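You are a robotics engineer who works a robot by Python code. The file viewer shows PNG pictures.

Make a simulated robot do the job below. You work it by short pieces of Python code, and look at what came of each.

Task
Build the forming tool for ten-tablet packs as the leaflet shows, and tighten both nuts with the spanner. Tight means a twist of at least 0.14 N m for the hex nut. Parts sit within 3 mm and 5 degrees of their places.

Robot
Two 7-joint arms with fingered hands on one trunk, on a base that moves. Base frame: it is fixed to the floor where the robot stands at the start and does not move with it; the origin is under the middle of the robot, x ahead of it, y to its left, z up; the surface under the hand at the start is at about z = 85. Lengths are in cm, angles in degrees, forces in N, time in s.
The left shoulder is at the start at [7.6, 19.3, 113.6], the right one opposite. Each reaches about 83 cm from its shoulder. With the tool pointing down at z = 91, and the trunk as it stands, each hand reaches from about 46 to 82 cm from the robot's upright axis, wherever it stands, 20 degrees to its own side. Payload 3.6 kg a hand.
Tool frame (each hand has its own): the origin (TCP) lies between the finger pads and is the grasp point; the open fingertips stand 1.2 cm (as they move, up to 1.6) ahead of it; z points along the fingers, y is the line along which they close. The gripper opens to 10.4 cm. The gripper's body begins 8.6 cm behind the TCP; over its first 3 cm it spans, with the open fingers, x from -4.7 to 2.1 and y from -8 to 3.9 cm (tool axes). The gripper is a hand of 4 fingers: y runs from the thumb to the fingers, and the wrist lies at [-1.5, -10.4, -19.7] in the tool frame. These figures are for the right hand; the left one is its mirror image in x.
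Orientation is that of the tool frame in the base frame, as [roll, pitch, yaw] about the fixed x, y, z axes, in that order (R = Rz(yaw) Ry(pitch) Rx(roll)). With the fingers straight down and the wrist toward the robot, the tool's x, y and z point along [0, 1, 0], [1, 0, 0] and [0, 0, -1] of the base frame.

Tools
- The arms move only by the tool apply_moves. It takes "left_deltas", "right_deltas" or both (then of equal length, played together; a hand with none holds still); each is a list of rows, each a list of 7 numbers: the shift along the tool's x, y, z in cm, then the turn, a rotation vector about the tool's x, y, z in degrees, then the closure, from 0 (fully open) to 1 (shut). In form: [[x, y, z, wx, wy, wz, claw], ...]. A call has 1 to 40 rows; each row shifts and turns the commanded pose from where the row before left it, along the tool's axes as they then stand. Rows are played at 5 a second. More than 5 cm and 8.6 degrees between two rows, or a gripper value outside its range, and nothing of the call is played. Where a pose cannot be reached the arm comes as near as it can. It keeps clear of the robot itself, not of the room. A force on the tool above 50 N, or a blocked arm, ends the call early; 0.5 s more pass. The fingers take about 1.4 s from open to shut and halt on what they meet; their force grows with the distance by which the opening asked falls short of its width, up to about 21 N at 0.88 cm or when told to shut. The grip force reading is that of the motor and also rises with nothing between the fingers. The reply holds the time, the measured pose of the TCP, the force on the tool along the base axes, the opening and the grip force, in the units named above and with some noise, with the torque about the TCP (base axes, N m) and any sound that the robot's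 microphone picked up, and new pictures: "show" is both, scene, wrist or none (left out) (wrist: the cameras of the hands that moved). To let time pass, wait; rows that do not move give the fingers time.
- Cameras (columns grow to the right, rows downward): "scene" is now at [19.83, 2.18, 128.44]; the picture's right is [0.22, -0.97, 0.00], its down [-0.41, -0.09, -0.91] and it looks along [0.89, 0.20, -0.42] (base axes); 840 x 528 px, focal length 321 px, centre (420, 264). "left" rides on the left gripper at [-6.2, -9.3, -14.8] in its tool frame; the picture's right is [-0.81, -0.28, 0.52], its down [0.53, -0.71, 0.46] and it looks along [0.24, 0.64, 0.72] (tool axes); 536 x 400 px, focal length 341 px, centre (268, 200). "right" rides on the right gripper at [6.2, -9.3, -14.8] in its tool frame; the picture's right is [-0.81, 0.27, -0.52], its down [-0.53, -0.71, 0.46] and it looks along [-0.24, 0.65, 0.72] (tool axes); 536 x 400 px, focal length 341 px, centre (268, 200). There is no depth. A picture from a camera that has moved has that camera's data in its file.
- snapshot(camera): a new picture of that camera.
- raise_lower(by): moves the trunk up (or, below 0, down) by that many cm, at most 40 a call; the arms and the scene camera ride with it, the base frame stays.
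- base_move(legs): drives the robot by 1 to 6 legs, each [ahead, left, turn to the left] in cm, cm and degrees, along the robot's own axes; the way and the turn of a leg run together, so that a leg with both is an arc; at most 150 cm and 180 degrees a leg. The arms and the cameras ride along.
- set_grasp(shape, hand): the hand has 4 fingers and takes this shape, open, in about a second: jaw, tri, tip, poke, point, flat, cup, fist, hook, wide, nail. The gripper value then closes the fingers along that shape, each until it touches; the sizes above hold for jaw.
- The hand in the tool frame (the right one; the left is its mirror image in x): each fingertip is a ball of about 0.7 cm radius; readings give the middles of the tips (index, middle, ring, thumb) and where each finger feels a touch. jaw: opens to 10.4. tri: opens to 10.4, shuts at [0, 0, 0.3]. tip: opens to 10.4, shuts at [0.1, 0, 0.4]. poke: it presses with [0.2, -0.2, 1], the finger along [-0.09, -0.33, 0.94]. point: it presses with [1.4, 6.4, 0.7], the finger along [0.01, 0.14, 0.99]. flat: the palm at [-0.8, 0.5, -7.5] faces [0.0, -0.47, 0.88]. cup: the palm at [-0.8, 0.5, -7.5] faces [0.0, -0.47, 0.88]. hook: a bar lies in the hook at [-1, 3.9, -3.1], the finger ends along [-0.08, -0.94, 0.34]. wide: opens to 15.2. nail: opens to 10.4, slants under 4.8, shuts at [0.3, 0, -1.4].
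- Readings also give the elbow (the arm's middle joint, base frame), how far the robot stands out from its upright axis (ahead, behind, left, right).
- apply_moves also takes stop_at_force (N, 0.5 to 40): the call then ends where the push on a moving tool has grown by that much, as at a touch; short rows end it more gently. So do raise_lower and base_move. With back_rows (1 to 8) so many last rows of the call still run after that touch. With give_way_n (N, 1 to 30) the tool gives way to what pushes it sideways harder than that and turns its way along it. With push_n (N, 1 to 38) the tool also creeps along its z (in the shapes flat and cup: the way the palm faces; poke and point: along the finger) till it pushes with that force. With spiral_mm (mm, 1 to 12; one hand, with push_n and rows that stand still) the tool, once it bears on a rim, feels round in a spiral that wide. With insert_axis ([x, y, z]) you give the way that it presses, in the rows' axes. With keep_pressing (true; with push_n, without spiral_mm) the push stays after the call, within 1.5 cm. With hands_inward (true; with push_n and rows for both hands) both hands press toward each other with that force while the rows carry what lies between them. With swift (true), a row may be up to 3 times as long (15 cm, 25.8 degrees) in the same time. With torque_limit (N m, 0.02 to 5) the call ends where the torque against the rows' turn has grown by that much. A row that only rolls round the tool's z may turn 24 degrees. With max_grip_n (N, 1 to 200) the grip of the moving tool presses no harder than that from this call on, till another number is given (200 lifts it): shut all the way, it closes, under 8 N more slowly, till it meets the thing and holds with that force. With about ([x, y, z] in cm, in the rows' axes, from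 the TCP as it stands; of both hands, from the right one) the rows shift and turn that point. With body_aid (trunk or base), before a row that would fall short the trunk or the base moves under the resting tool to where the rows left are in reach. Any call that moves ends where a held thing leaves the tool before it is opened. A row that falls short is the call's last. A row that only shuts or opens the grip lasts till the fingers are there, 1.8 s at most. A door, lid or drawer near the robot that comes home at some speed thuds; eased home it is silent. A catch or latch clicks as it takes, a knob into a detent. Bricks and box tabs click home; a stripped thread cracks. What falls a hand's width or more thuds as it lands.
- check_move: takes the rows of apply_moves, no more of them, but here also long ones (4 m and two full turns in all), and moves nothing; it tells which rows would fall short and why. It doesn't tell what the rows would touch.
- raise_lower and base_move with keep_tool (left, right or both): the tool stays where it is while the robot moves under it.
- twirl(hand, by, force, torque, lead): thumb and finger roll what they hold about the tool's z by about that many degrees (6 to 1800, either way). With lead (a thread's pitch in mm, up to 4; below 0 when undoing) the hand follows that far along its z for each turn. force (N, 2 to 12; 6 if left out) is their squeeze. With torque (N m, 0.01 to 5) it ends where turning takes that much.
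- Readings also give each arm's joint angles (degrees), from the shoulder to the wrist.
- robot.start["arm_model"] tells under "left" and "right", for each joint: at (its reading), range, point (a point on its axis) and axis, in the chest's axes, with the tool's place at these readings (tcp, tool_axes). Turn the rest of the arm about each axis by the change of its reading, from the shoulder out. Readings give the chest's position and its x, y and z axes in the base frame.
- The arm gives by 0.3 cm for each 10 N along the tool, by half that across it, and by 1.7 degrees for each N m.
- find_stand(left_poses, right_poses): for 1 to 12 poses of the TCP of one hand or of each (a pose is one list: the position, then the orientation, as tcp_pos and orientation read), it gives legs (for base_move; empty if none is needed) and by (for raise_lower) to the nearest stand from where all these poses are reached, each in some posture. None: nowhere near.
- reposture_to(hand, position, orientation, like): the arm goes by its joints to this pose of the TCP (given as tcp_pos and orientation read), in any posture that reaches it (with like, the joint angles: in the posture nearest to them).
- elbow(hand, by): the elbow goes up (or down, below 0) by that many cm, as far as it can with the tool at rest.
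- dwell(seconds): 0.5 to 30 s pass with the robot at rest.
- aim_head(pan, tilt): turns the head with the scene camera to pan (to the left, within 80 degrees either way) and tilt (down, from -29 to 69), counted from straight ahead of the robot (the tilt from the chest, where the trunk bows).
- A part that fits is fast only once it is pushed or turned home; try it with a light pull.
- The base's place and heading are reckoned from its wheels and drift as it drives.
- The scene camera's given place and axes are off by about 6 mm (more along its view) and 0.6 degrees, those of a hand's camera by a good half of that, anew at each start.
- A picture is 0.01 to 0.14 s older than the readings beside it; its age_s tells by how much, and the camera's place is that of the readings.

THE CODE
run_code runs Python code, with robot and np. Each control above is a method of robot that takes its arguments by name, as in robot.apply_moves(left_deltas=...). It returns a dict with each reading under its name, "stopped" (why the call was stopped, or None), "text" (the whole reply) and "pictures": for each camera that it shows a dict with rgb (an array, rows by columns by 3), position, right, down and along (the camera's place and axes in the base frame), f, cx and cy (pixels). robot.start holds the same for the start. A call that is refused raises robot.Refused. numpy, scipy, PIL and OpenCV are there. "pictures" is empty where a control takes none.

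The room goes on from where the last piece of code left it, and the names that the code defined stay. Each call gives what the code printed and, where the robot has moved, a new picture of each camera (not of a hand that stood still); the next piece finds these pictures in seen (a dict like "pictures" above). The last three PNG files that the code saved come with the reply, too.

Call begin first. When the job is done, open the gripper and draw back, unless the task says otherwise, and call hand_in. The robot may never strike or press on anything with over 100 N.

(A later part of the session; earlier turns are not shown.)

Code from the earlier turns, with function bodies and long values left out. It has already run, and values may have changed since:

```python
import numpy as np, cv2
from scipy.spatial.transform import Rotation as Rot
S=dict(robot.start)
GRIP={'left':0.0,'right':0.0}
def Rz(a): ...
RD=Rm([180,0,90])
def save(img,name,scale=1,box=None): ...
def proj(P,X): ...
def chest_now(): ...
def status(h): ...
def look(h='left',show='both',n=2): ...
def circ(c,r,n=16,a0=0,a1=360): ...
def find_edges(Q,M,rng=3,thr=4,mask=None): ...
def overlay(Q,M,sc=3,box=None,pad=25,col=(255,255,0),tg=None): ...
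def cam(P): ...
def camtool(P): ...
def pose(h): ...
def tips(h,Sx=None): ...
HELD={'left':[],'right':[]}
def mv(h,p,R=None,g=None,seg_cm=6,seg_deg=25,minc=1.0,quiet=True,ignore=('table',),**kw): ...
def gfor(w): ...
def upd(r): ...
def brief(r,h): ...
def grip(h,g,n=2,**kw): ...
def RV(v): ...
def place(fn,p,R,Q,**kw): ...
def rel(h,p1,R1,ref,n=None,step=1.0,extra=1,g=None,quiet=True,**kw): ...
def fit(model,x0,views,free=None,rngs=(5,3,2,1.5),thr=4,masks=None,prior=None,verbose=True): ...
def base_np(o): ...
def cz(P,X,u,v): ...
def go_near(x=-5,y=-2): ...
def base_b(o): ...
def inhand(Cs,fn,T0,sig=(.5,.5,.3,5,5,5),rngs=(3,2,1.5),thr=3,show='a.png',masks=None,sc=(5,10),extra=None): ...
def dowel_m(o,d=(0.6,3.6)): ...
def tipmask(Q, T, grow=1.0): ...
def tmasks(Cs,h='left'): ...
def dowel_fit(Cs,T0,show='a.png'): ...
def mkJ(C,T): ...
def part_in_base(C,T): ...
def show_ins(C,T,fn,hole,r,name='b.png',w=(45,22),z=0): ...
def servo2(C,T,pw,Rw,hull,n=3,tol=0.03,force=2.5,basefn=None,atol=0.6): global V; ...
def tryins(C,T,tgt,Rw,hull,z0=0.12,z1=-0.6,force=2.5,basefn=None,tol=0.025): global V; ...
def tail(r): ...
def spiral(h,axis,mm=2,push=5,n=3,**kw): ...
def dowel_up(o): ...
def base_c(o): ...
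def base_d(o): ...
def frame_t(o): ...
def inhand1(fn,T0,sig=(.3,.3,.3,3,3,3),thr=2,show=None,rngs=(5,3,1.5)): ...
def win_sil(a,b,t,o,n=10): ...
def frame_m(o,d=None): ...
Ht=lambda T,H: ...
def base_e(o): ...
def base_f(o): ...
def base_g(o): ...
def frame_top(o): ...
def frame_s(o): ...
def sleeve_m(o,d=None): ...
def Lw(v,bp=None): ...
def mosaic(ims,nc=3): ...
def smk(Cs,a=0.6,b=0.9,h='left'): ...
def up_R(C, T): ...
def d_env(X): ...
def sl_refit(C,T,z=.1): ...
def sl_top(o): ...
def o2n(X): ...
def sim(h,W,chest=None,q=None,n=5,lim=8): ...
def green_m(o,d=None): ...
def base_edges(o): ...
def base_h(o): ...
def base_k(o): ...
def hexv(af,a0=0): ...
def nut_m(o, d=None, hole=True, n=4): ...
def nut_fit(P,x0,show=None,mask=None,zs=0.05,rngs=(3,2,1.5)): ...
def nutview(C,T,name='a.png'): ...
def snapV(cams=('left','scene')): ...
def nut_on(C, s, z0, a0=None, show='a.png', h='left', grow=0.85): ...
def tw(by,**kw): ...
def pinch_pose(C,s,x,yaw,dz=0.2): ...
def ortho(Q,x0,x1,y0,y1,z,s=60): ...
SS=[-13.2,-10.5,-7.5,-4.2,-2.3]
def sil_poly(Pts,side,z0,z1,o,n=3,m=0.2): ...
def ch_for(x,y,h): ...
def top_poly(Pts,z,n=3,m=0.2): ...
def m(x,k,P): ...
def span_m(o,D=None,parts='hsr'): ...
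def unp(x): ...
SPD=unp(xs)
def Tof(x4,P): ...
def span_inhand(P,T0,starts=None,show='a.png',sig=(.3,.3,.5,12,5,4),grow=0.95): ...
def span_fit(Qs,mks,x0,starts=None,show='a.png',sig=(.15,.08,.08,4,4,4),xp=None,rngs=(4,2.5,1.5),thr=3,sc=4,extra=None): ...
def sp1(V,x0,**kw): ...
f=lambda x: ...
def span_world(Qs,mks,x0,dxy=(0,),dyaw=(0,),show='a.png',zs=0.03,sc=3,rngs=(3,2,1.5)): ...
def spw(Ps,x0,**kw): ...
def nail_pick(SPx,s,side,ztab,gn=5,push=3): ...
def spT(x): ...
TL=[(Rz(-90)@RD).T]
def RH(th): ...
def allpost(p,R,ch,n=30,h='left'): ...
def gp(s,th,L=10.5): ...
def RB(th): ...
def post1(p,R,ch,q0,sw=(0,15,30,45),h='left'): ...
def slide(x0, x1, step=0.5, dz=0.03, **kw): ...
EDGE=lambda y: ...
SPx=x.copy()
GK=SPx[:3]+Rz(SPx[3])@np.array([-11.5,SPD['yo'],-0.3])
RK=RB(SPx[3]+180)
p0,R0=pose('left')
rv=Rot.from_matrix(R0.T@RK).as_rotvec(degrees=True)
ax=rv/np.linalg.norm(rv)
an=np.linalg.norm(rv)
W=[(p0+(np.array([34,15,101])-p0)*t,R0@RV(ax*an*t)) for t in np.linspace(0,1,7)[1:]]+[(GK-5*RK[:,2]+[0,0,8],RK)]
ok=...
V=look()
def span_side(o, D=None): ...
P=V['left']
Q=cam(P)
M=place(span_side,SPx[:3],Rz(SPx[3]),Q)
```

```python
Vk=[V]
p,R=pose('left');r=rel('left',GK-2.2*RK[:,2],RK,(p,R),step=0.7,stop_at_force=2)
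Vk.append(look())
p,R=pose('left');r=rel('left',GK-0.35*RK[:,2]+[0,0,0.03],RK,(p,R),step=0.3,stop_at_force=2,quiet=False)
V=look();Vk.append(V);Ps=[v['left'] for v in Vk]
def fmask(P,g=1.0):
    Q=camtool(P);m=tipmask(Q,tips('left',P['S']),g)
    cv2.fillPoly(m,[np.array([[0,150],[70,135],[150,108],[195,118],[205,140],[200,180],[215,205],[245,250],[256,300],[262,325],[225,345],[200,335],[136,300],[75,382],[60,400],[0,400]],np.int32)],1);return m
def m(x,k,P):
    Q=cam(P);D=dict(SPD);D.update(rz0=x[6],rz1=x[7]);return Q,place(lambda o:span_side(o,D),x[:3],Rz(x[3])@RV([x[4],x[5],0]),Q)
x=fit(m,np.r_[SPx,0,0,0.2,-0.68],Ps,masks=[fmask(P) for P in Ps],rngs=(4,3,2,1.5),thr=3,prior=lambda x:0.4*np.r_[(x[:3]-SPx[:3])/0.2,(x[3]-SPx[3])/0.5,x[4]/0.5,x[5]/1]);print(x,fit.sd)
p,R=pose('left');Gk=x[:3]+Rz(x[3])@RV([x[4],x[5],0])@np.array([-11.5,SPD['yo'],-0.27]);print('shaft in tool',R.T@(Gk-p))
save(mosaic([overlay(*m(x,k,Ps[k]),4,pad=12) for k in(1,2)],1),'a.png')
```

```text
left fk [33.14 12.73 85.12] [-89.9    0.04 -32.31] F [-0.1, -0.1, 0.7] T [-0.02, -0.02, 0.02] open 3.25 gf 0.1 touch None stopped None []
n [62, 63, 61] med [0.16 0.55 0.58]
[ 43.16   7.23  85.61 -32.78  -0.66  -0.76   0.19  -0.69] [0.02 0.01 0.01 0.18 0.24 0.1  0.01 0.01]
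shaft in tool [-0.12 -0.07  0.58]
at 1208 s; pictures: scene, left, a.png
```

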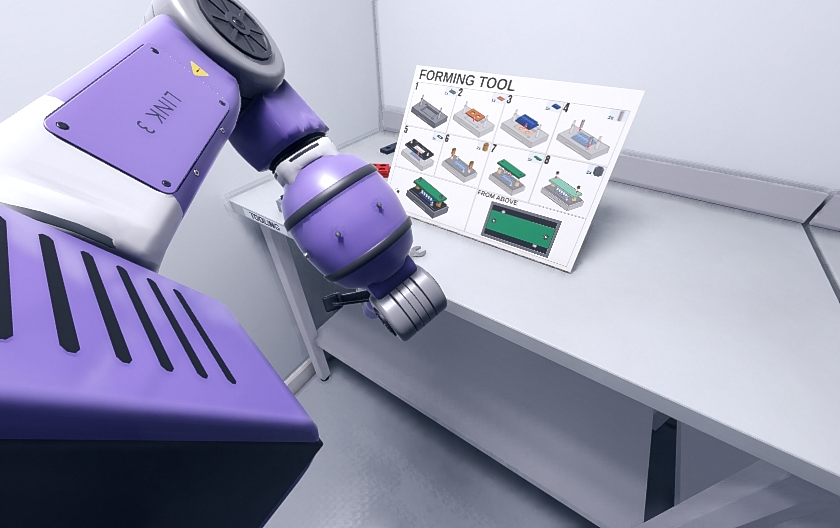

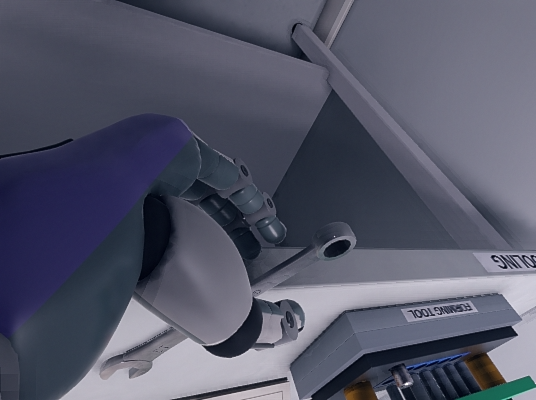

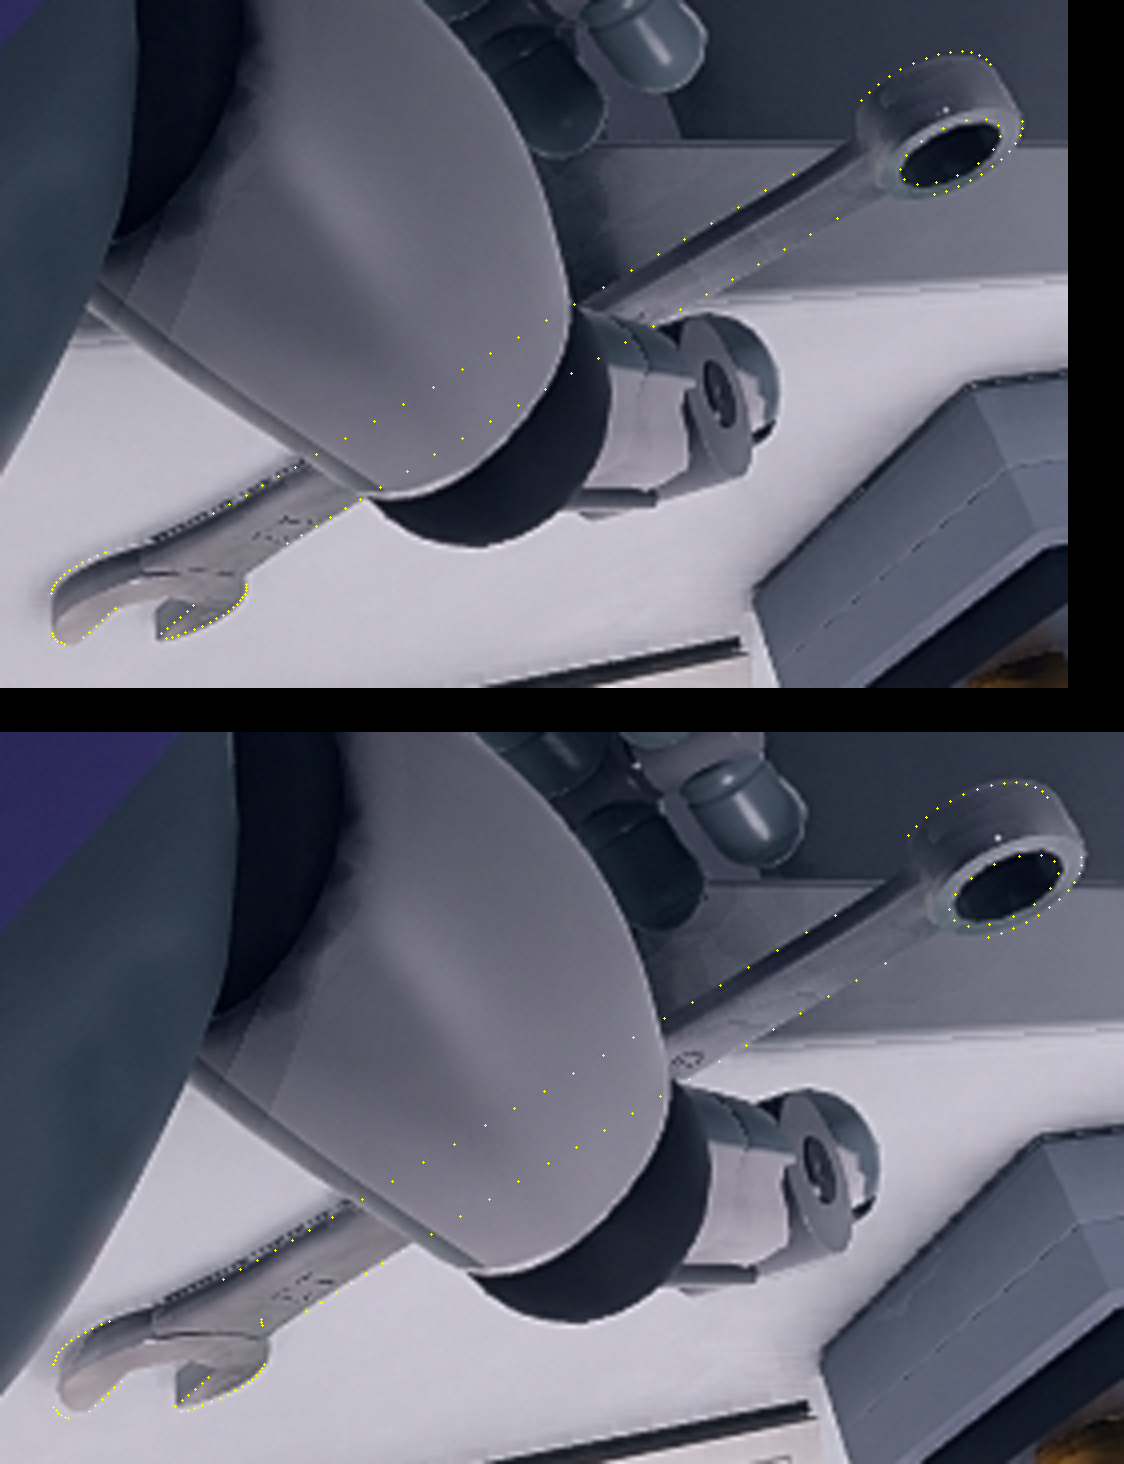

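```python
SPD.update(rz0=0.19,rz1=-0.69)
p,R=pose('left');r=rel('left',p+R@np.array([0,-0.08,0.13]),R,(p,R),step=0.1,stop_at_force=2)
grip('left',gfor(1.6),n=3)
grip('left',1.0,n=3,max_grip_n=6);print(tips('left'))
TL[0]=RB(180).T;GS=np.array([-11.5,SPD['yo'],-0.27])
def span_fit(Qs,mks,x0,starts=None,show='a.png',sig=(.15,.08,.08,4,4,4),xp=None,rngs=(4,2.5,1.5),thr=3,sc=4,fn=None):
    fn=fn or span_side;xp=np.array(x0 if xp is None else xp,float);Ps=[dict(Q) for Q in Qs]
    m=lambda x,k,P:(Qs[k],place(fn,*spT(x),Qs[k]));best=None
    for s in (starts or [np.zeros(6)]):
        x=fit(m,x0+s,Ps,masks=mks,rngs=rngs,thr=thr,prior=lambda x:0.4*(x-xp)/np.array(sig),verbose=False);sc_=0
        for k,Q in enumerate(Qs):
            _,M=m(x,k,None);tg,n,ok=find_edges(Q,M,1.5,3,mks[k]);e=((proj(Q,M[:,:3])-tg)*n).sum(1)[ok];sc_+=np.exp(-(e/0.5)**2).sum()
        if best is None or sc_>best[0]:best=(sc_,x,fit.sd)
    x=best[1];print('score %.0f'%best[0],'grip',x[:3],'rpy',x[3:],'sd',best[2],'jaw in tool',spT(x)[0])
    if show:save(mosaic([overlay(*m(x,k,None),sc if Qs[k]['cam']!='scene' else 8,pad=14 if Qs[k]['cam']!='scene' else 8) for k in range(len(Qs))],1 if len(Qs)<3 else 2),show)
    return x
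def sp1(V,x0,**kw):
    P=V['left'];return span_fit([camtool(P)],[fmask(P)],x0,**kw)
V=look();xg=sp1(V,np.array([0,-0.05,0.35,0,0,0]),starts=[np.r_[0,0,z,0,0,c] for z in(-0.15,0.15) for c in(-1.5,0,1.5)],sig=(.15,.04,.2,3,1.5,3))
```

```text
left fk [33.2  12.88 85.16] [-89.8    0.   -32.31] F [-1.0, -0.1, -0.6] T [0.0, 0.0, 0.01] open 1.68 gf 0.0 touch None stopped None []
left fk [33.2  12.88 85.16] [-89.81   0.01 -32.31] F [-0.6, -0.8, 0.3] T [0.03, 0.01, 0.01] open 0.25 gf 6.0 touch [[-0.86, 0.02, 0.41], [0.83, 0.1, 0.44], None, [0.04, -0.41, 0.28]] stopped None []
[[-0.88  0.57  0.38]
 [ 0.84  0.59  0.46]
 [ 2.55 -0.65 -6.24]
 [-0.03 -0.94  0.18]]
score 53 grip [-0.12 -0.09  0.6 ] rpy [ 1.6  -0.7  -0.57] sd [0.01 0.03 0.05 0.31 0.11 0.21] jaw in tool [11.38 -0.5   0.69]
at 1212 s; pictures: scene, left, a.png
```

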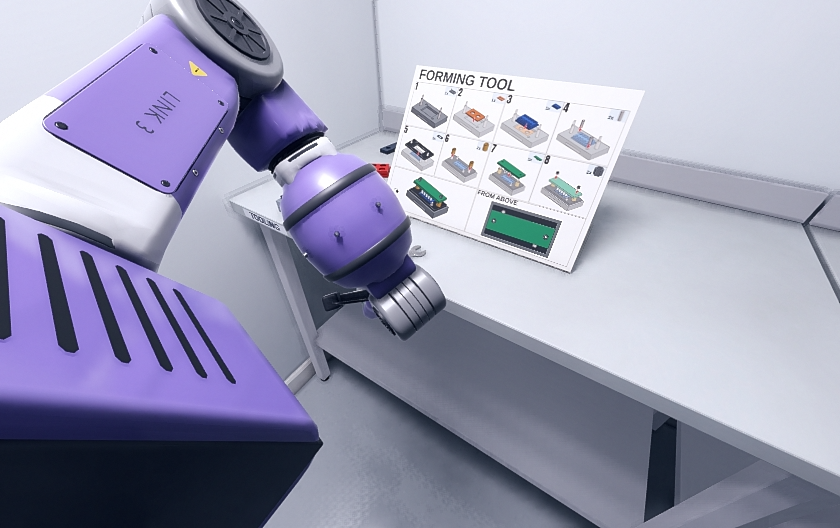

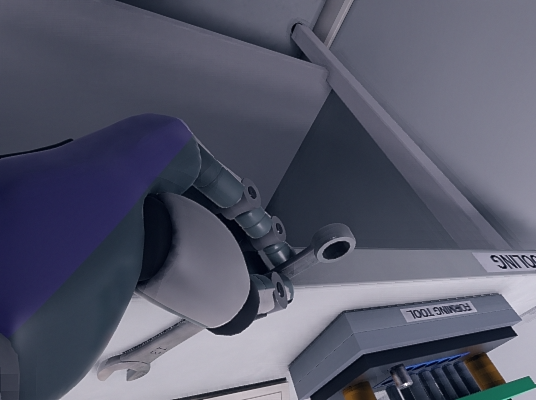

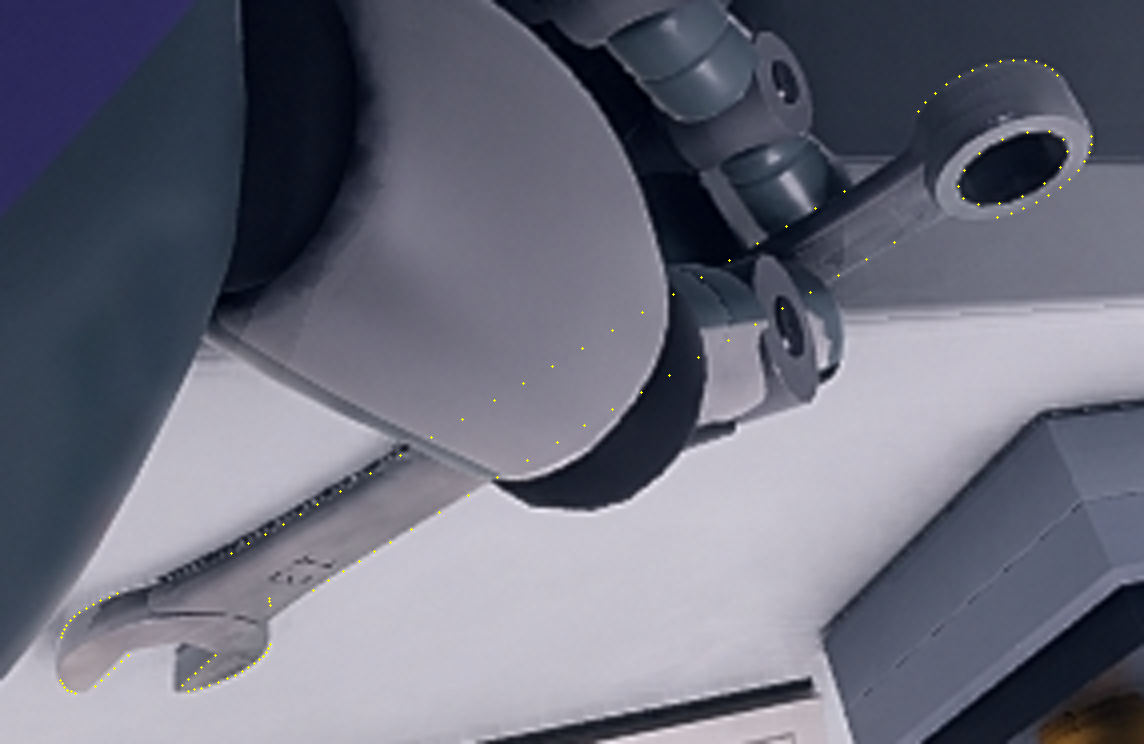

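```python
import inspect
V=look('left','both')
print(S['text'] if 'text' in S else {k:v for k,v in S.items()})
print(GRIP,HELD,GS,TL[0],xg)
print(SPD if len(str(SPD))<1500 else type(SPD))
```

```text
time: 1212.6
left_tcp_pos: [33.12, 12.73, 85.06]
left_orientation: [-89.9, 0.0, -32.3]
left_force: [-0.2, 0.4, 0.2]
left_mean force: [0.03, -0.22, -0.17]
left_ft_torque: [0.03, 0.0, 0.04]
left_opening: 0.26
left_grip_force: 5.8
left_shape: tri
left_fingertips: [[-0.88, 0.57, 0.38], [0.9, 0.58, 0.39], [2.5, -0.44, -6.59], [-0.03, -0.94, 0.18]]
left_touch: [[-0.92, 0.12, 0.34], [0.9, 0.11, 0.35], -, [-0.03, -0.41, 0.28]]
left_joint angles: [-30.0, 131.1, 18.2, 127.6, 42.6, -87.2, -22.9]
left_elbow: [19.59, 12.93, 118.03]
right_tcp_pos: [5.53, -71.12, 107.99]
right_orientation: [179.8, -0.2, 60.1]
right_force: [-0.2, 0.8, 0.5]
right_mean force: [0.12, 0.17, 0.1]
right_ft_torque: [-0.06, -0.03, -0.01]
right_opening: 10.37
right_grip_force: 0.1
right_shape: jaw
right_fingertips: [[0.54, 5.84, 0.23], [-1.11, 5.91, 0.35], [-2.81, 5.91, -0.06], [0.06, -5.88, 0.16]]
right_joint angles: [142.7, 114.2, -61.2, 133.4, -86.4, 101.0, -143.6]
right_elbow: [-25.23, -71.79, 108.44]
left joints allow a turn about the tool's z of: [70.0, -100.0]
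trunk travel left (down, up): [-34.0, 19.7]
robot x, y, heading: [-15.11, -23.95, -9.7]
stands out: [44.1, 27.6, 50.0, 55.6]
chest position: [-8.84, -25.06, 111.81]
chest axes: [[0.8342, -0.1413, -0.5331], [0.167, 0.986, 0.0], [0.5256, -0.089, 0.8461]]
head pan, tilt: [45.0, 40.0]
{'left': 1.0, 'right': 0.0} {'left': [], 'right': []} [-11.5   -0.21  -0.27] [[ 1. -0.  0.]
 [ 0.  0. -1.]
 [ 0.  1.  0.]] [-0.12 -0.09  0.6   1.6  -0.7  -0.57]
{'gap': np.float64(0.6729381069472602), 'th': 0.55, 'zs0': -0.12, 'zs1': -0.4, 'rz0': 0.19, 'rz1': -0.69, 'ro': np.float64(1.0610989625267568), 'ri': 0.735, 'L': np.float64(14.935184613617942), 'w': array([0.62, 0.62, 0.66, 0.71, 0.8 ]), 'ho': array([[ 1.07,  0.84],
       [ 0.9 ,  1.08],
       [ 0.53,  1.34],
       [ 0.1 ,  1.47],
       [-0.3 ,  1.47],
       [-0.7 ,  1.36],
       [-1.05,  1.15]]), 'off': np.float64(15.78413256689423), 'td': np.float64(0.04704710499631292), 'yo': np.float64(-0.20748249989922476)}
at 1213 s; pictures: scene
```

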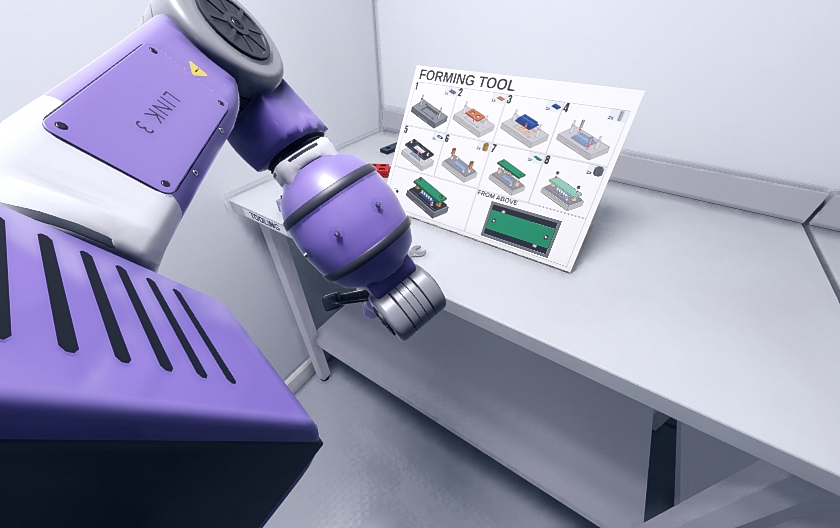

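```python
V=snapV(('left',))
from PIL import Image
Image.fromarray(V['left']['rgb']).resize((1072,800),Image.LANCZOS).save('b.png')
xg=sp1(V,np.array(xg))
print(pose('left'))
```

```text
score 53 grip [-0.12 -0.09  0.59] rpy [ 1.6  -0.68 -0.5 ] sd [0.01 0.03 0.05 0.31 0.11 0.21] jaw in tool [11.38 -0.5   0.69]
(array([33.2 , 12.88, 85.16]), array([[ 0.85,  0.  ,  0.53],
       [-0.53,  0.  ,  0.85],
       [-0.  , -1.  ,  0.  ]]))
at 1213 s; pictures: b.png, a.png
```

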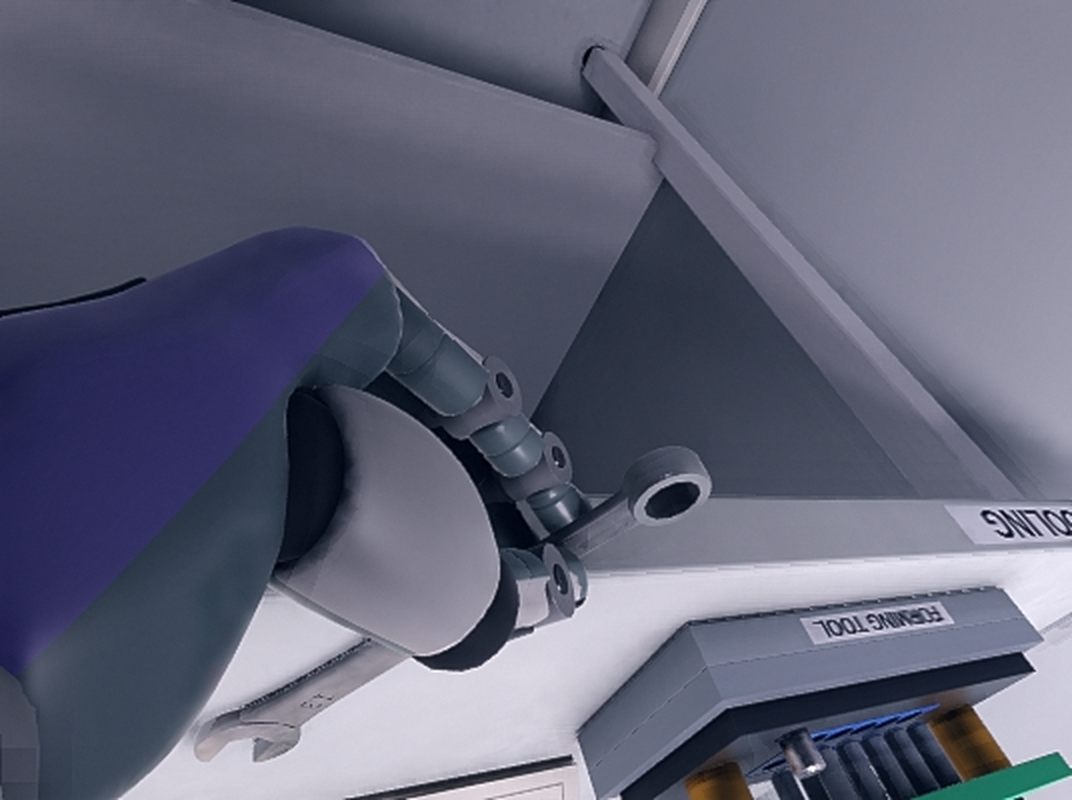

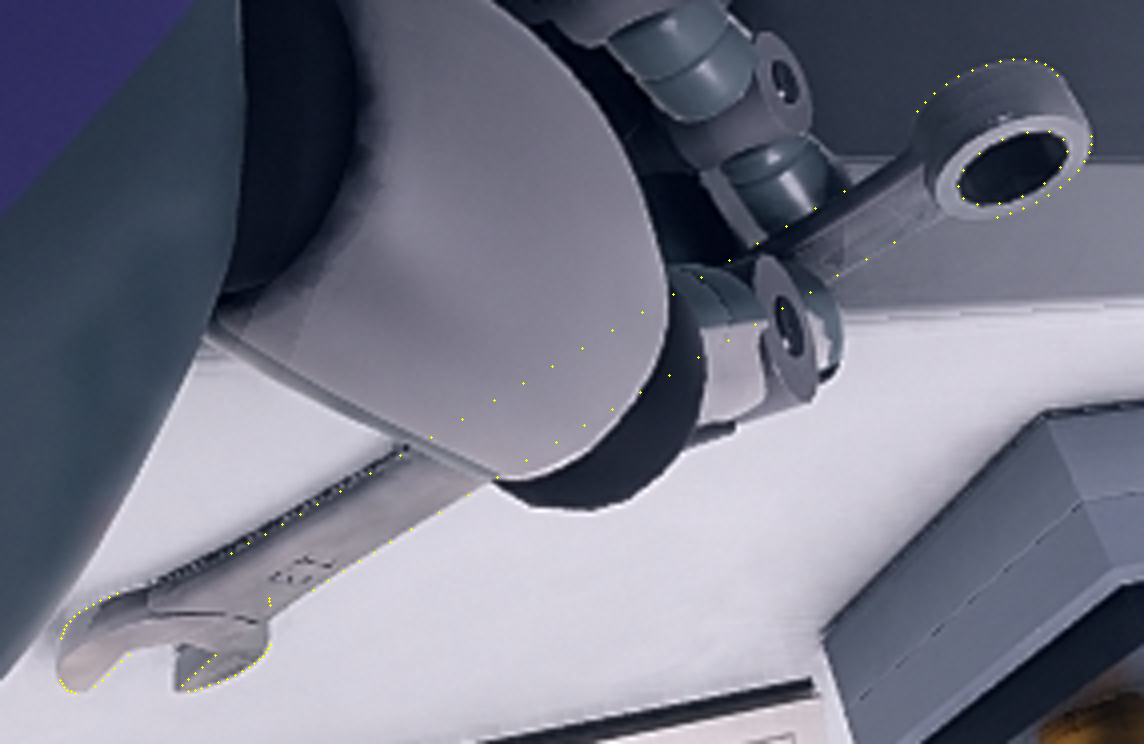

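```python
r=grip('left',gfor(1.5),n=3)
V=snapV(('left',)); x1=sp1(V,np.array(xg),show=None)
r=upd(robot.apply_moves(left_deltas=[[-0.05,0,0.11,0,0,0,GRIP['left']]]*2+[[0,0,0,0,0,0,GRIP['left']]]*2,stop_at_force=2));brief(r,'left')
r=grip('left',1.0,n=3,max_grip_n=6)
V=snapV(('left',)); xg=sp1(V,x1+np.array([0.1,0,-0.22,0,0,0]))
print(S['left_fingertips'])
```

```text
left fk [33.2  12.88 85.16] [-89.8    0.   -32.31] F [0.8, -0.3, -0.2] T [0.0, -0.01, 0.0] open 1.59 gf 0.0 touch None stopped None []
score 57 grip [-0.15 -0.03  0.57] rpy [-1.17 -0.66 -0.29] sd [0.01 0.03 0.05 0.3  0.12 0.22] jaw in tool [11.35 -0.43  0.72]
left fk [33.26 13.06 85.2 ] [-89.84  -0.04 -32.43] F [-0.5, -0.3, -0.3] T [0.02, -0.02, -0.04] open 1.59 gf 0.0 touch None stopped None []
left fk [33.22 13.08 85.19] [-89.88   0.02 -32.35] F [-0.2, 0.4, 0.7] T [0.02, 0.03, -0.02] open 0.02 gf 6.2 touch [[-0.98, 0.14, 0.4], [0.88, 0.12, 0.39], None, [0.07, -0.3, 0.28]] stopped None []
score 52 grip [-0.01 -0.07  0.4 ] rpy [-0.62 -0.2   0.29] sd [0.01 0.03 0.05 0.32 0.11 0.21] jaw in tool [11.48 -0.38  0.66]
[[-0.91, 0.61, 0.27], [0.95, 0.57, 0.45], [2.5, -0.69, -6.24], [0.06, -0.89, 0.3]]
at 1217 s; pictures: scene, left, a.png
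```

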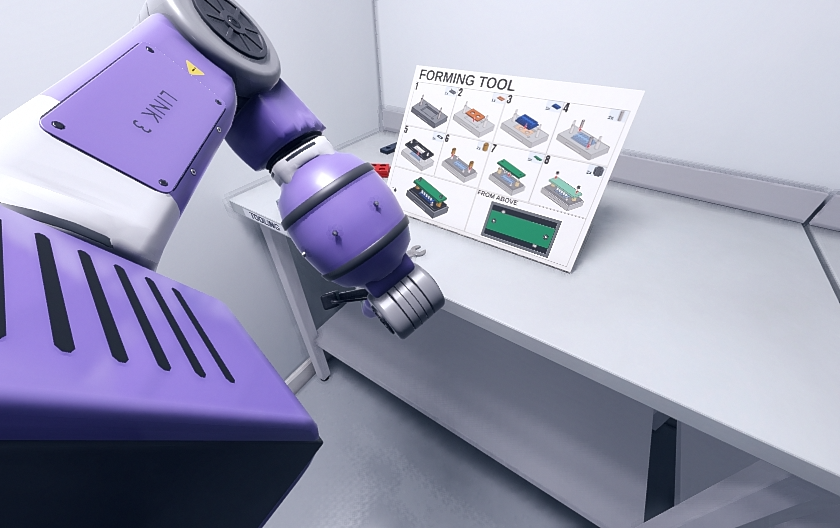

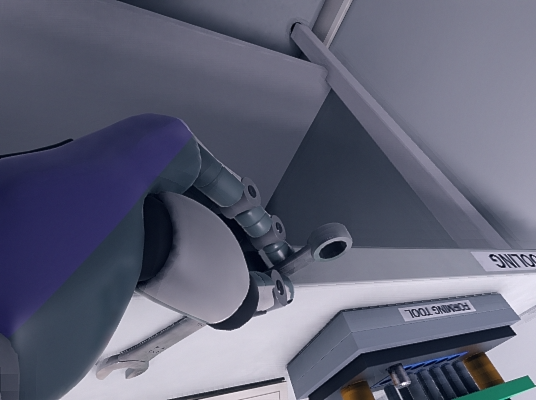

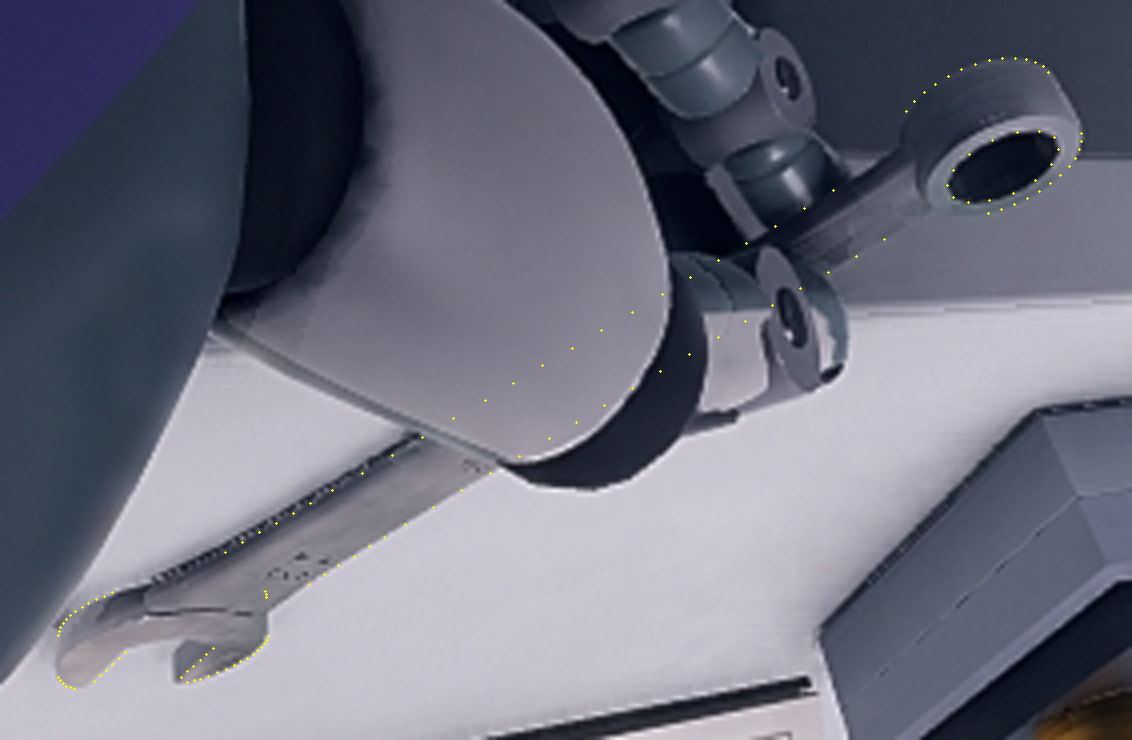

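```python
r=grip('left',1.0,n=4,max_grip_n=12)
V=snapV(('left',)); xg=sp1(V,xg,show=None);print(S['left_fingertips'])
r=upd(robot.apply_moves(left_deltas=[[0,-0.15,0,0,0,0,1.0]]*4+[[0,0,0,0,0,0,1.0]]*3));brief(r,'left');print(r['left_mean force'])
V=snapV(('left',)); xg=sp1(V,xg,starts=[np.zeros(6),np.array([0,0,0,0,3,0]),np.array([0,0,0,8,1,0]),np.array([0,0,0,-8,1,0])]);print(S['left_fingertips'])
```

```text
left fk [33.26 13.11 85.2 ] [-89.81  -0.02 -32.29] F [-0.4, -0.5, -0.1] T [0.0, 0.03, -0.02] open 0.06 gf 12.0 touch [[-0.77, 0.08, 0.32], [0.87, 0.12, 0.38], None, [0.03, -0.25, 0.31]] stopped None []
score 54 grip [ 0.   -0.03  0.37] rpy [ 0.94 -0.62  0.2 ] sd [0.01 0.03 0.05 0.32 0.11 0.21] jaw in tool [11.5  -0.43  0.61]
[[-0.84, 0.57, 0.38], [0.95, 0.57, 0.45], [2.62, -0.55, -6.48], [-0.06, -0.8, 0.18]]
left fk [33.18 13.04 85.77] [-89.87   0.02 -32.34] F [-0.5, -0.9, -0.8] T [0.02, 0.08, 0.01] open 0.06 gf 12.2 touch [[-0.71, 0.09, 0.29], [0.95, 0.2, 0.41], None, [0.02, -0.37, 0.28]] stopped None []
[0.38, 0.14, -0.6]
score 46 grip [ 0.02 -0.01  0.37] rpy [2.4  1.29 0.01] sd [0.01 0.03 0.05 0.48 0.12 0.22] jaw in tool [11.52 -0.03  0.57]
[[-0.84, 0.57, 0.38], [0.95, 0.57, 0.45], [2.45, -0.41, -6.62], [-0.06, -0.8, 0.18]]
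at 1219 s; pictures: scene, left, a.png
```

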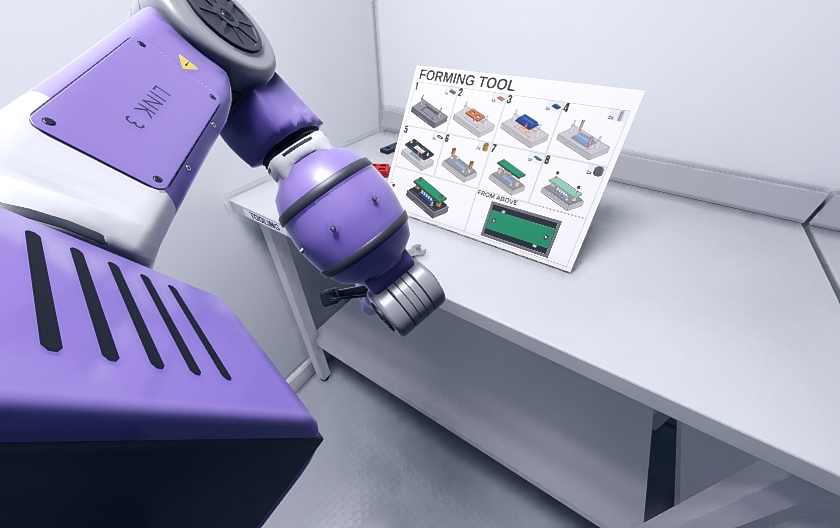

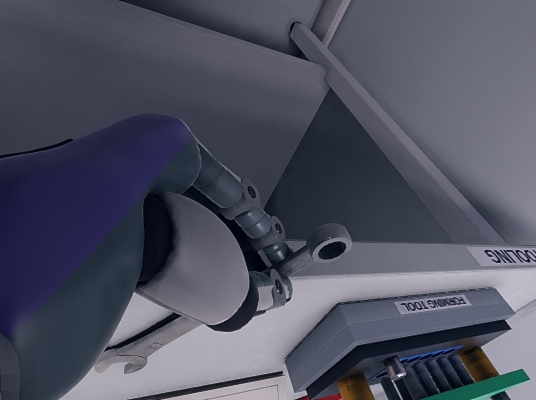

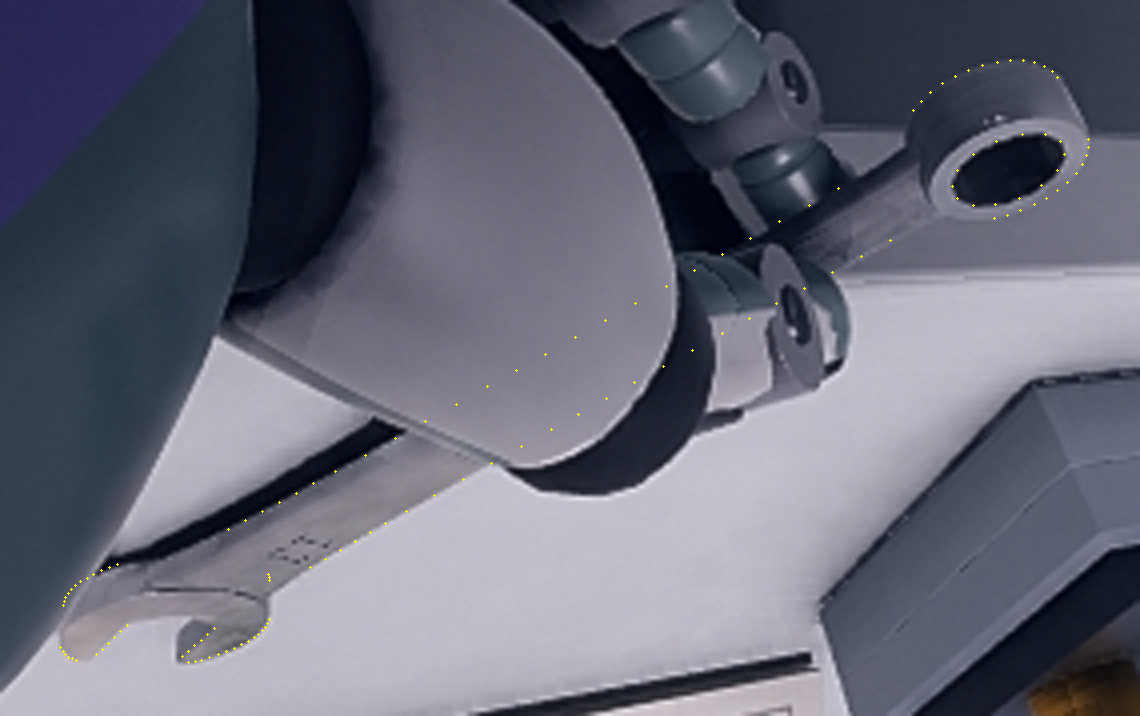

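```python
r=upd(robot.apply_moves(left_deltas=[[0,-0.2,0,0,0,0,1.0]]*4+[[0,0,0,0,0,0,1.0]]*3));brief(r,'left');print(r['left_mean force'])
V=snapV(('left',)); xg=sp1(V,xg,starts=[np.zeros(6),np.array([0,0,0,0,3,0]),np.array([0,0,0,8,1,0]),np.array([0,0,0,-8,1,0])],show=None);print(S['left_fingertips'])
r=upd(robot.dwell(seconds=3));print(r['left_mean force'] if 'left_mean force' in r else r['left_force'])
V=snapV(('left',)); xg=sp1(V,xg,starts=[np.zeros(6),np.array([0,0,0,0,3,0]),np.array([0,0,0,8,1,0]),np.array([0,0,0,-8,1,0])]);print(S['left_fingertips'])
```

```text
left fk [33.23 13.03 86.67] [-89.82   0.05 -32.35] F [0.2, 0.1, -0.7] T [0.02, 0.03, -0.01] open 0.05 gf 11.6 touch [[-0.77, 0.12, 0.32], [0.83, 0.17, 0.4], None, [0.01, -0.28, 0.31]] stopped None []
[0.37, 0.08, -0.65]
score 40 grip [ 0.04 -0.01  0.39] rpy [3.2  3.59 0.31] sd [0.01 0.03 0.05 0.56 0.12 0.21] jaw in tool [11.54  0.43  0.64]
[[-0.84, 0.57, 0.38], [0.97, 0.81, 0.43], [2.45, -0.41, -6.62], [0.03, -0.79, 0.22]]
[-0.09, -0.05, -0.8]
score 31 grip [0.05 0.08 0.29] rpy [ 1.96  2.33 -4.35] sd [0.01 0.04 0.06 0.57 0.58 0.75] jaw in tool [11.53  0.27 -0.39]
[[-0.87, 0.66, 0.4], [1.03, 0.57, 0.38], [2.45, -0.41, -6.62], [-0.02, -0.86, 0.29]]
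at 1224 s; pictures: scene, left, a.png
```

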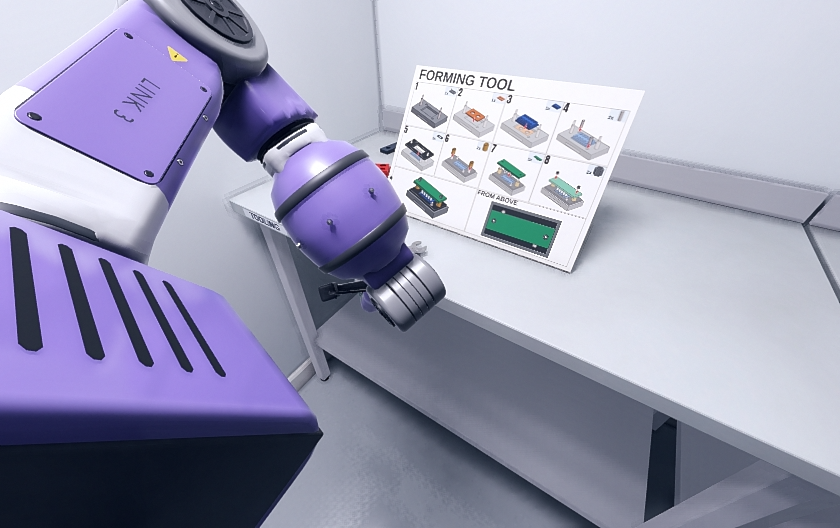

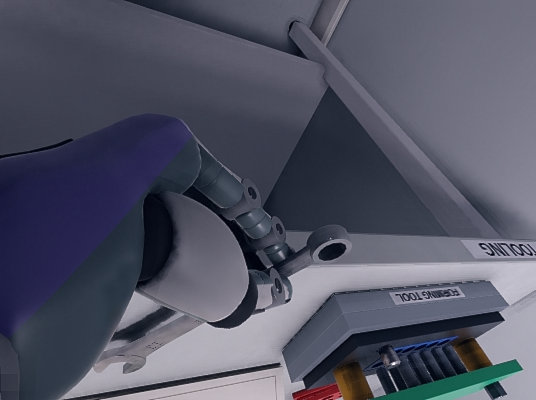

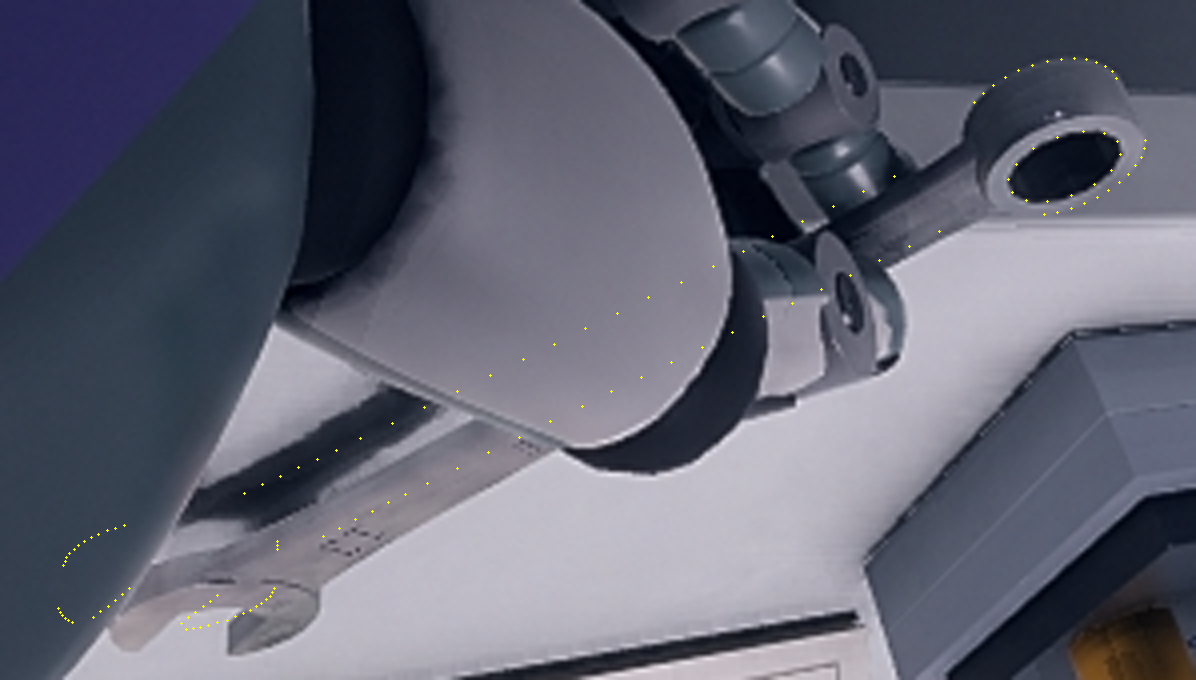

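```python
xg=sp1(V,np.array([0.02,-0.01,0.37,2.4,1.5,0.1]),starts=[np.zeros(6),np.array([0,0,0,0,0.7,0]),np.array([0,0,0,0,1.4,0]),np.array([0,0,0,4,0.7,0])],rngs=(2.5,1.5,1.2))
```

```text
score 48 grip [ 0.06 -0.01  0.44] rpy [ 2.61  1.4  -0.68] sd [0.01 0.03 0.05 0.44 0.12 0.21] jaw in tool [11.56 -0.01  0.5 ]
at 1224 s; pictures: a.png
```

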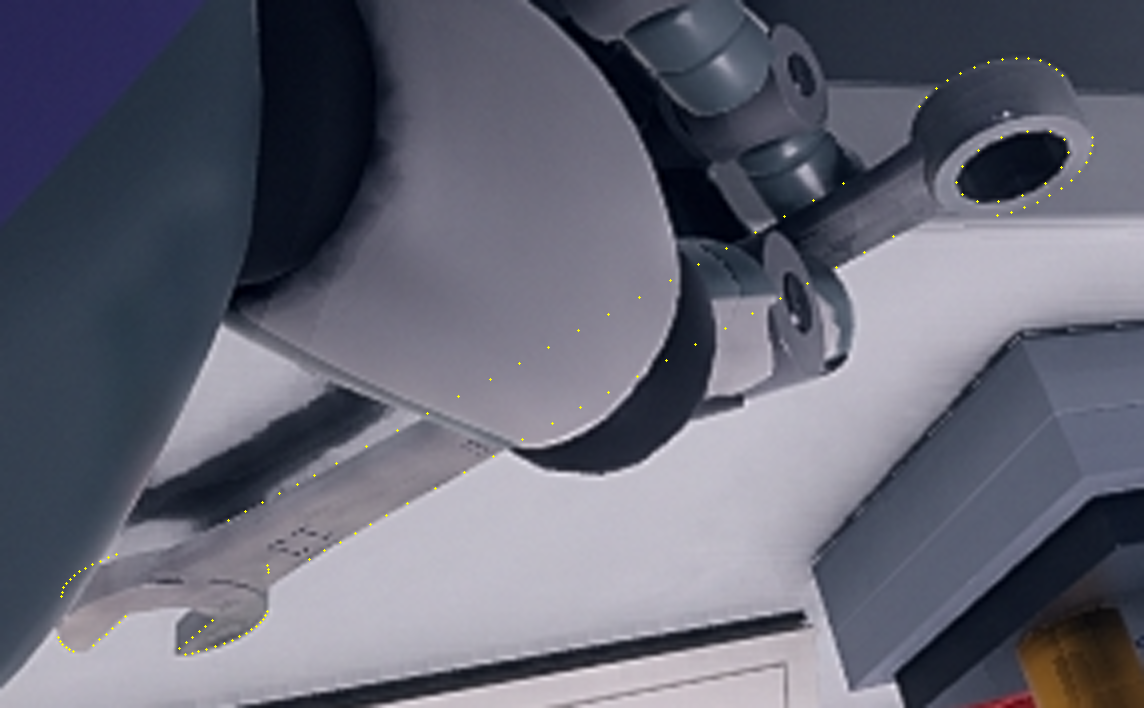

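```python
print(robot.start['arm_model']['left']['range'])
c,Rc=chest_now();bx,by,hd=S['robot x, y, heading']
q0=np.array(S['left_joint angles'])
def strokecheck(st,s,ths,q0=q0,dz=0,verbose=True):
    ch=ch_for(*st);ch=(ch[0]+[0,0,dz],ch[1]);q=q0.copy();out=[]
    for th in ths:
        p=gp(s,th,11.5);o=post1(p,RB(th),ch,q,sw=(0,10,20,30,40,50,60))
        if not o: out.append((th,None));continue
        b=max(o,key=lambda t:min(t[2],30)+min(t[3][0],5));q=b[1];out.append((th,b))
    if verbose:
        print(st)
        for t in out:print('   ',t)
    return out
for st in [(-15.11,-23.95,-9.7),(-15,-15,0),(-18,-14,10),(-10,-25,10),(-5,-30,20)]:
    strokecheck(st,-1,[204,180,160,140]);strokecheck(st,1,[144,125,105])
```

```text
[[-66.0, 170.0], [-23.0, 147.0], [-147.0, 147.0], [2.0, 144.0], [-164.0, 164.0], [-115.0, 115.0], [-172.0, 172.0]]
(-15.11, -23.95, -9.7)
    (204, (40, array([ -30.,  131.,   31.,   86.,   86., -102.,  -30.]), 13, (12.9, 'leaf', 'wrist')))
    (180, (40, array([-11., 122.,  13., 108.,  66., -91., -38.]), 24, (16.7, 'leaf', 'hand3')))
    (160, (30, array([ 16., 108., -10., 118.,  44., -84., -55.]), 26, (18.2, 'leaf', 'hand3')))
    (140, (10, array([114., 103., -97., 118.,  29., -70., -88.]), 26, (18.5, 'leaf', 'hand3')))
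(-15.11, -23.95, -9.7)
    (144, (10, array([ 120.,  106., -101.,   93.,   37.,  -51., -104.]), 41, (12.8, 'lwall', 'tip')))
    (125, (20, array([ 101.,  106.,  -90.,   79.,   66.,  -23., -138.]), 34, (10.1, 'lwall', 'tip')))
    (105, (10, array([ 142.,   97., -122.,   49.,  130.,  -34.,  136.]), 25, (4.4, 'lwall', 'hand4')))
(-15, -15, 0)
    (204, (30, array([ -45.,  150.,   55.,   79.,   87., -113.,  -25.]), -3, (12.9, 'leaf', 'wrist')))
    (180, (30, array([ -36.,  138.,   48.,  105.,   71., -105.,  -32.]), 9, (16.7, 'leaf', 'hand3')))
    (160, (30, array([-27., 126.,  38., 119.,  53., -95., -44.]), 20, (18.2, 'leaf', 'hand3')))
    (140, (20, array([-22., 108.,  35., 124.,  34., -82., -67.]), 20, (18.5, 'leaf', 'hand3')))
(-15, -15, 0)
    (144, (0, array([ 16.,  84.,   8., 108.,  29., -72., -97.]), 36, (12.8, 'lwall', 'tip')))
    (125, (0, array([ -15.,   81.,   41.,   99.,   40.,  -47., -123.]), 45, (10.1, 'lwall', 'tip')))
    (105, (10, array([ -52.,   87.,   72.,   81.,   86.,  -25., -173.]), -1, (4.4, 'lwall', 'hand4')))
(-18, -14, 10)
    (204, (0, array([ -64.,  169.,   88.,   51.,   52., -126.,  -45.]), -22, (12.9, 'leaf', 'wrist')))
    (180, (10, array([ -57.,  151.,   77.,   87.,   54., -116.,  -47.]), -4, (16.7, 'leaf', 'hand3')))
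    (160, (10, array([ -56.,  137.,   75.,  104.,   43., -105.,  -60.]), 10, (18.2, 'leaf', 'hand3')))
    (140, (20, array([-42., 127.,  57., 111.,  38., -81., -69.]), 20, (18.5, 'leaf', 'hand3')))
(-18, -14, 10)
    (144, (20, array([-39., 115.,  53.,  98.,  38., -64., -82.]), 27, (12.8, 'lwall', 'tip')))
    (125, (20, array([ -36.,  109.,   49.,   91.,   41.,  -39., -103.]), 30, (10.1, 'lwall', 'tip')))
    (105, (50, array([-23., 125.,  12.,  73.,  11.,   4., -63.]), 22, (4.4, 'lwall', 'hand4')))
(-10, -25, 10)
    (204, (20, array([ -50.,  145.,   65.,   82.,   71., -116.,  -34.]), -1, (12.9, 'leaf', 'wrist')))
    (180, (30, array([-35., 135.,  46., 106.,  62., -99., -41.]), 12, (16.7, 'leaf', 'hand3')))
    (160, (20, array([-36., 117.,  50., 117.,  41., -91., -60.]), 24, (18.2, 'leaf', 'hand3')))
    (140, (20, array([-20., 106.,  32., 118.,  32., -68., -78.]), 26, (18.5, 'leaf', 'hand3')))
(-10, -25, 10)
    (144, (20, array([-14., 101.,  26.,  94.,  38., -49., -94.]), 46, (12.8, 'lwall', 'tip')))
    (125, (20, array([ -15.,   99.,   27.,   81.,   60.,  -25., -131.]), 41, (10.1, 'lwall', 'tip')))
    (105, (20, array([-49., 105.,  61.,  54., 139., -28., 137.]), 17, (4.4, 'lwall', 'hand4')))
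(-5, -30, 20)
    (204, (20, array([ -50.,  149.,   66.,   84.,   68., -114.,  -38.]), -2, (12.9, 'leaf', 'wrist')))
    (180, (20, array([ -45.,  133.,   60.,  106.,   52., -102.,  -50.]), 13, (16.7, 'leaf', 'hand3')))
    (160, (20, array([-39., 120.,  53., 115.,  39., -85., -65.]), 27, (18.2, 'leaf', 'hand3')))
    (140, (20, array([-29., 110.,  42., 114.,  32., -60., -83.]), 30, (18.5, 'leaf', 'hand3')))
(-5, -30, 20)
    (144, (20, array([ -36.,  108.,   49.,   86.,   42.,  -42., -102.]), 30, (12.8, 'lwall', 'tip')))
    (125, (50, array([-21., 125.,   6.,  70.,  11.,   2., -56.]), 22, (10.1, 'lwall', 'tip')))
    (105, (60, array([-49., 129.,  23.,  29.,  24.,  40., -76.]), 17, (4.4, 'lwall', 'hand4')))
at 1224 s; pictures: none, as the robot has not moved
```

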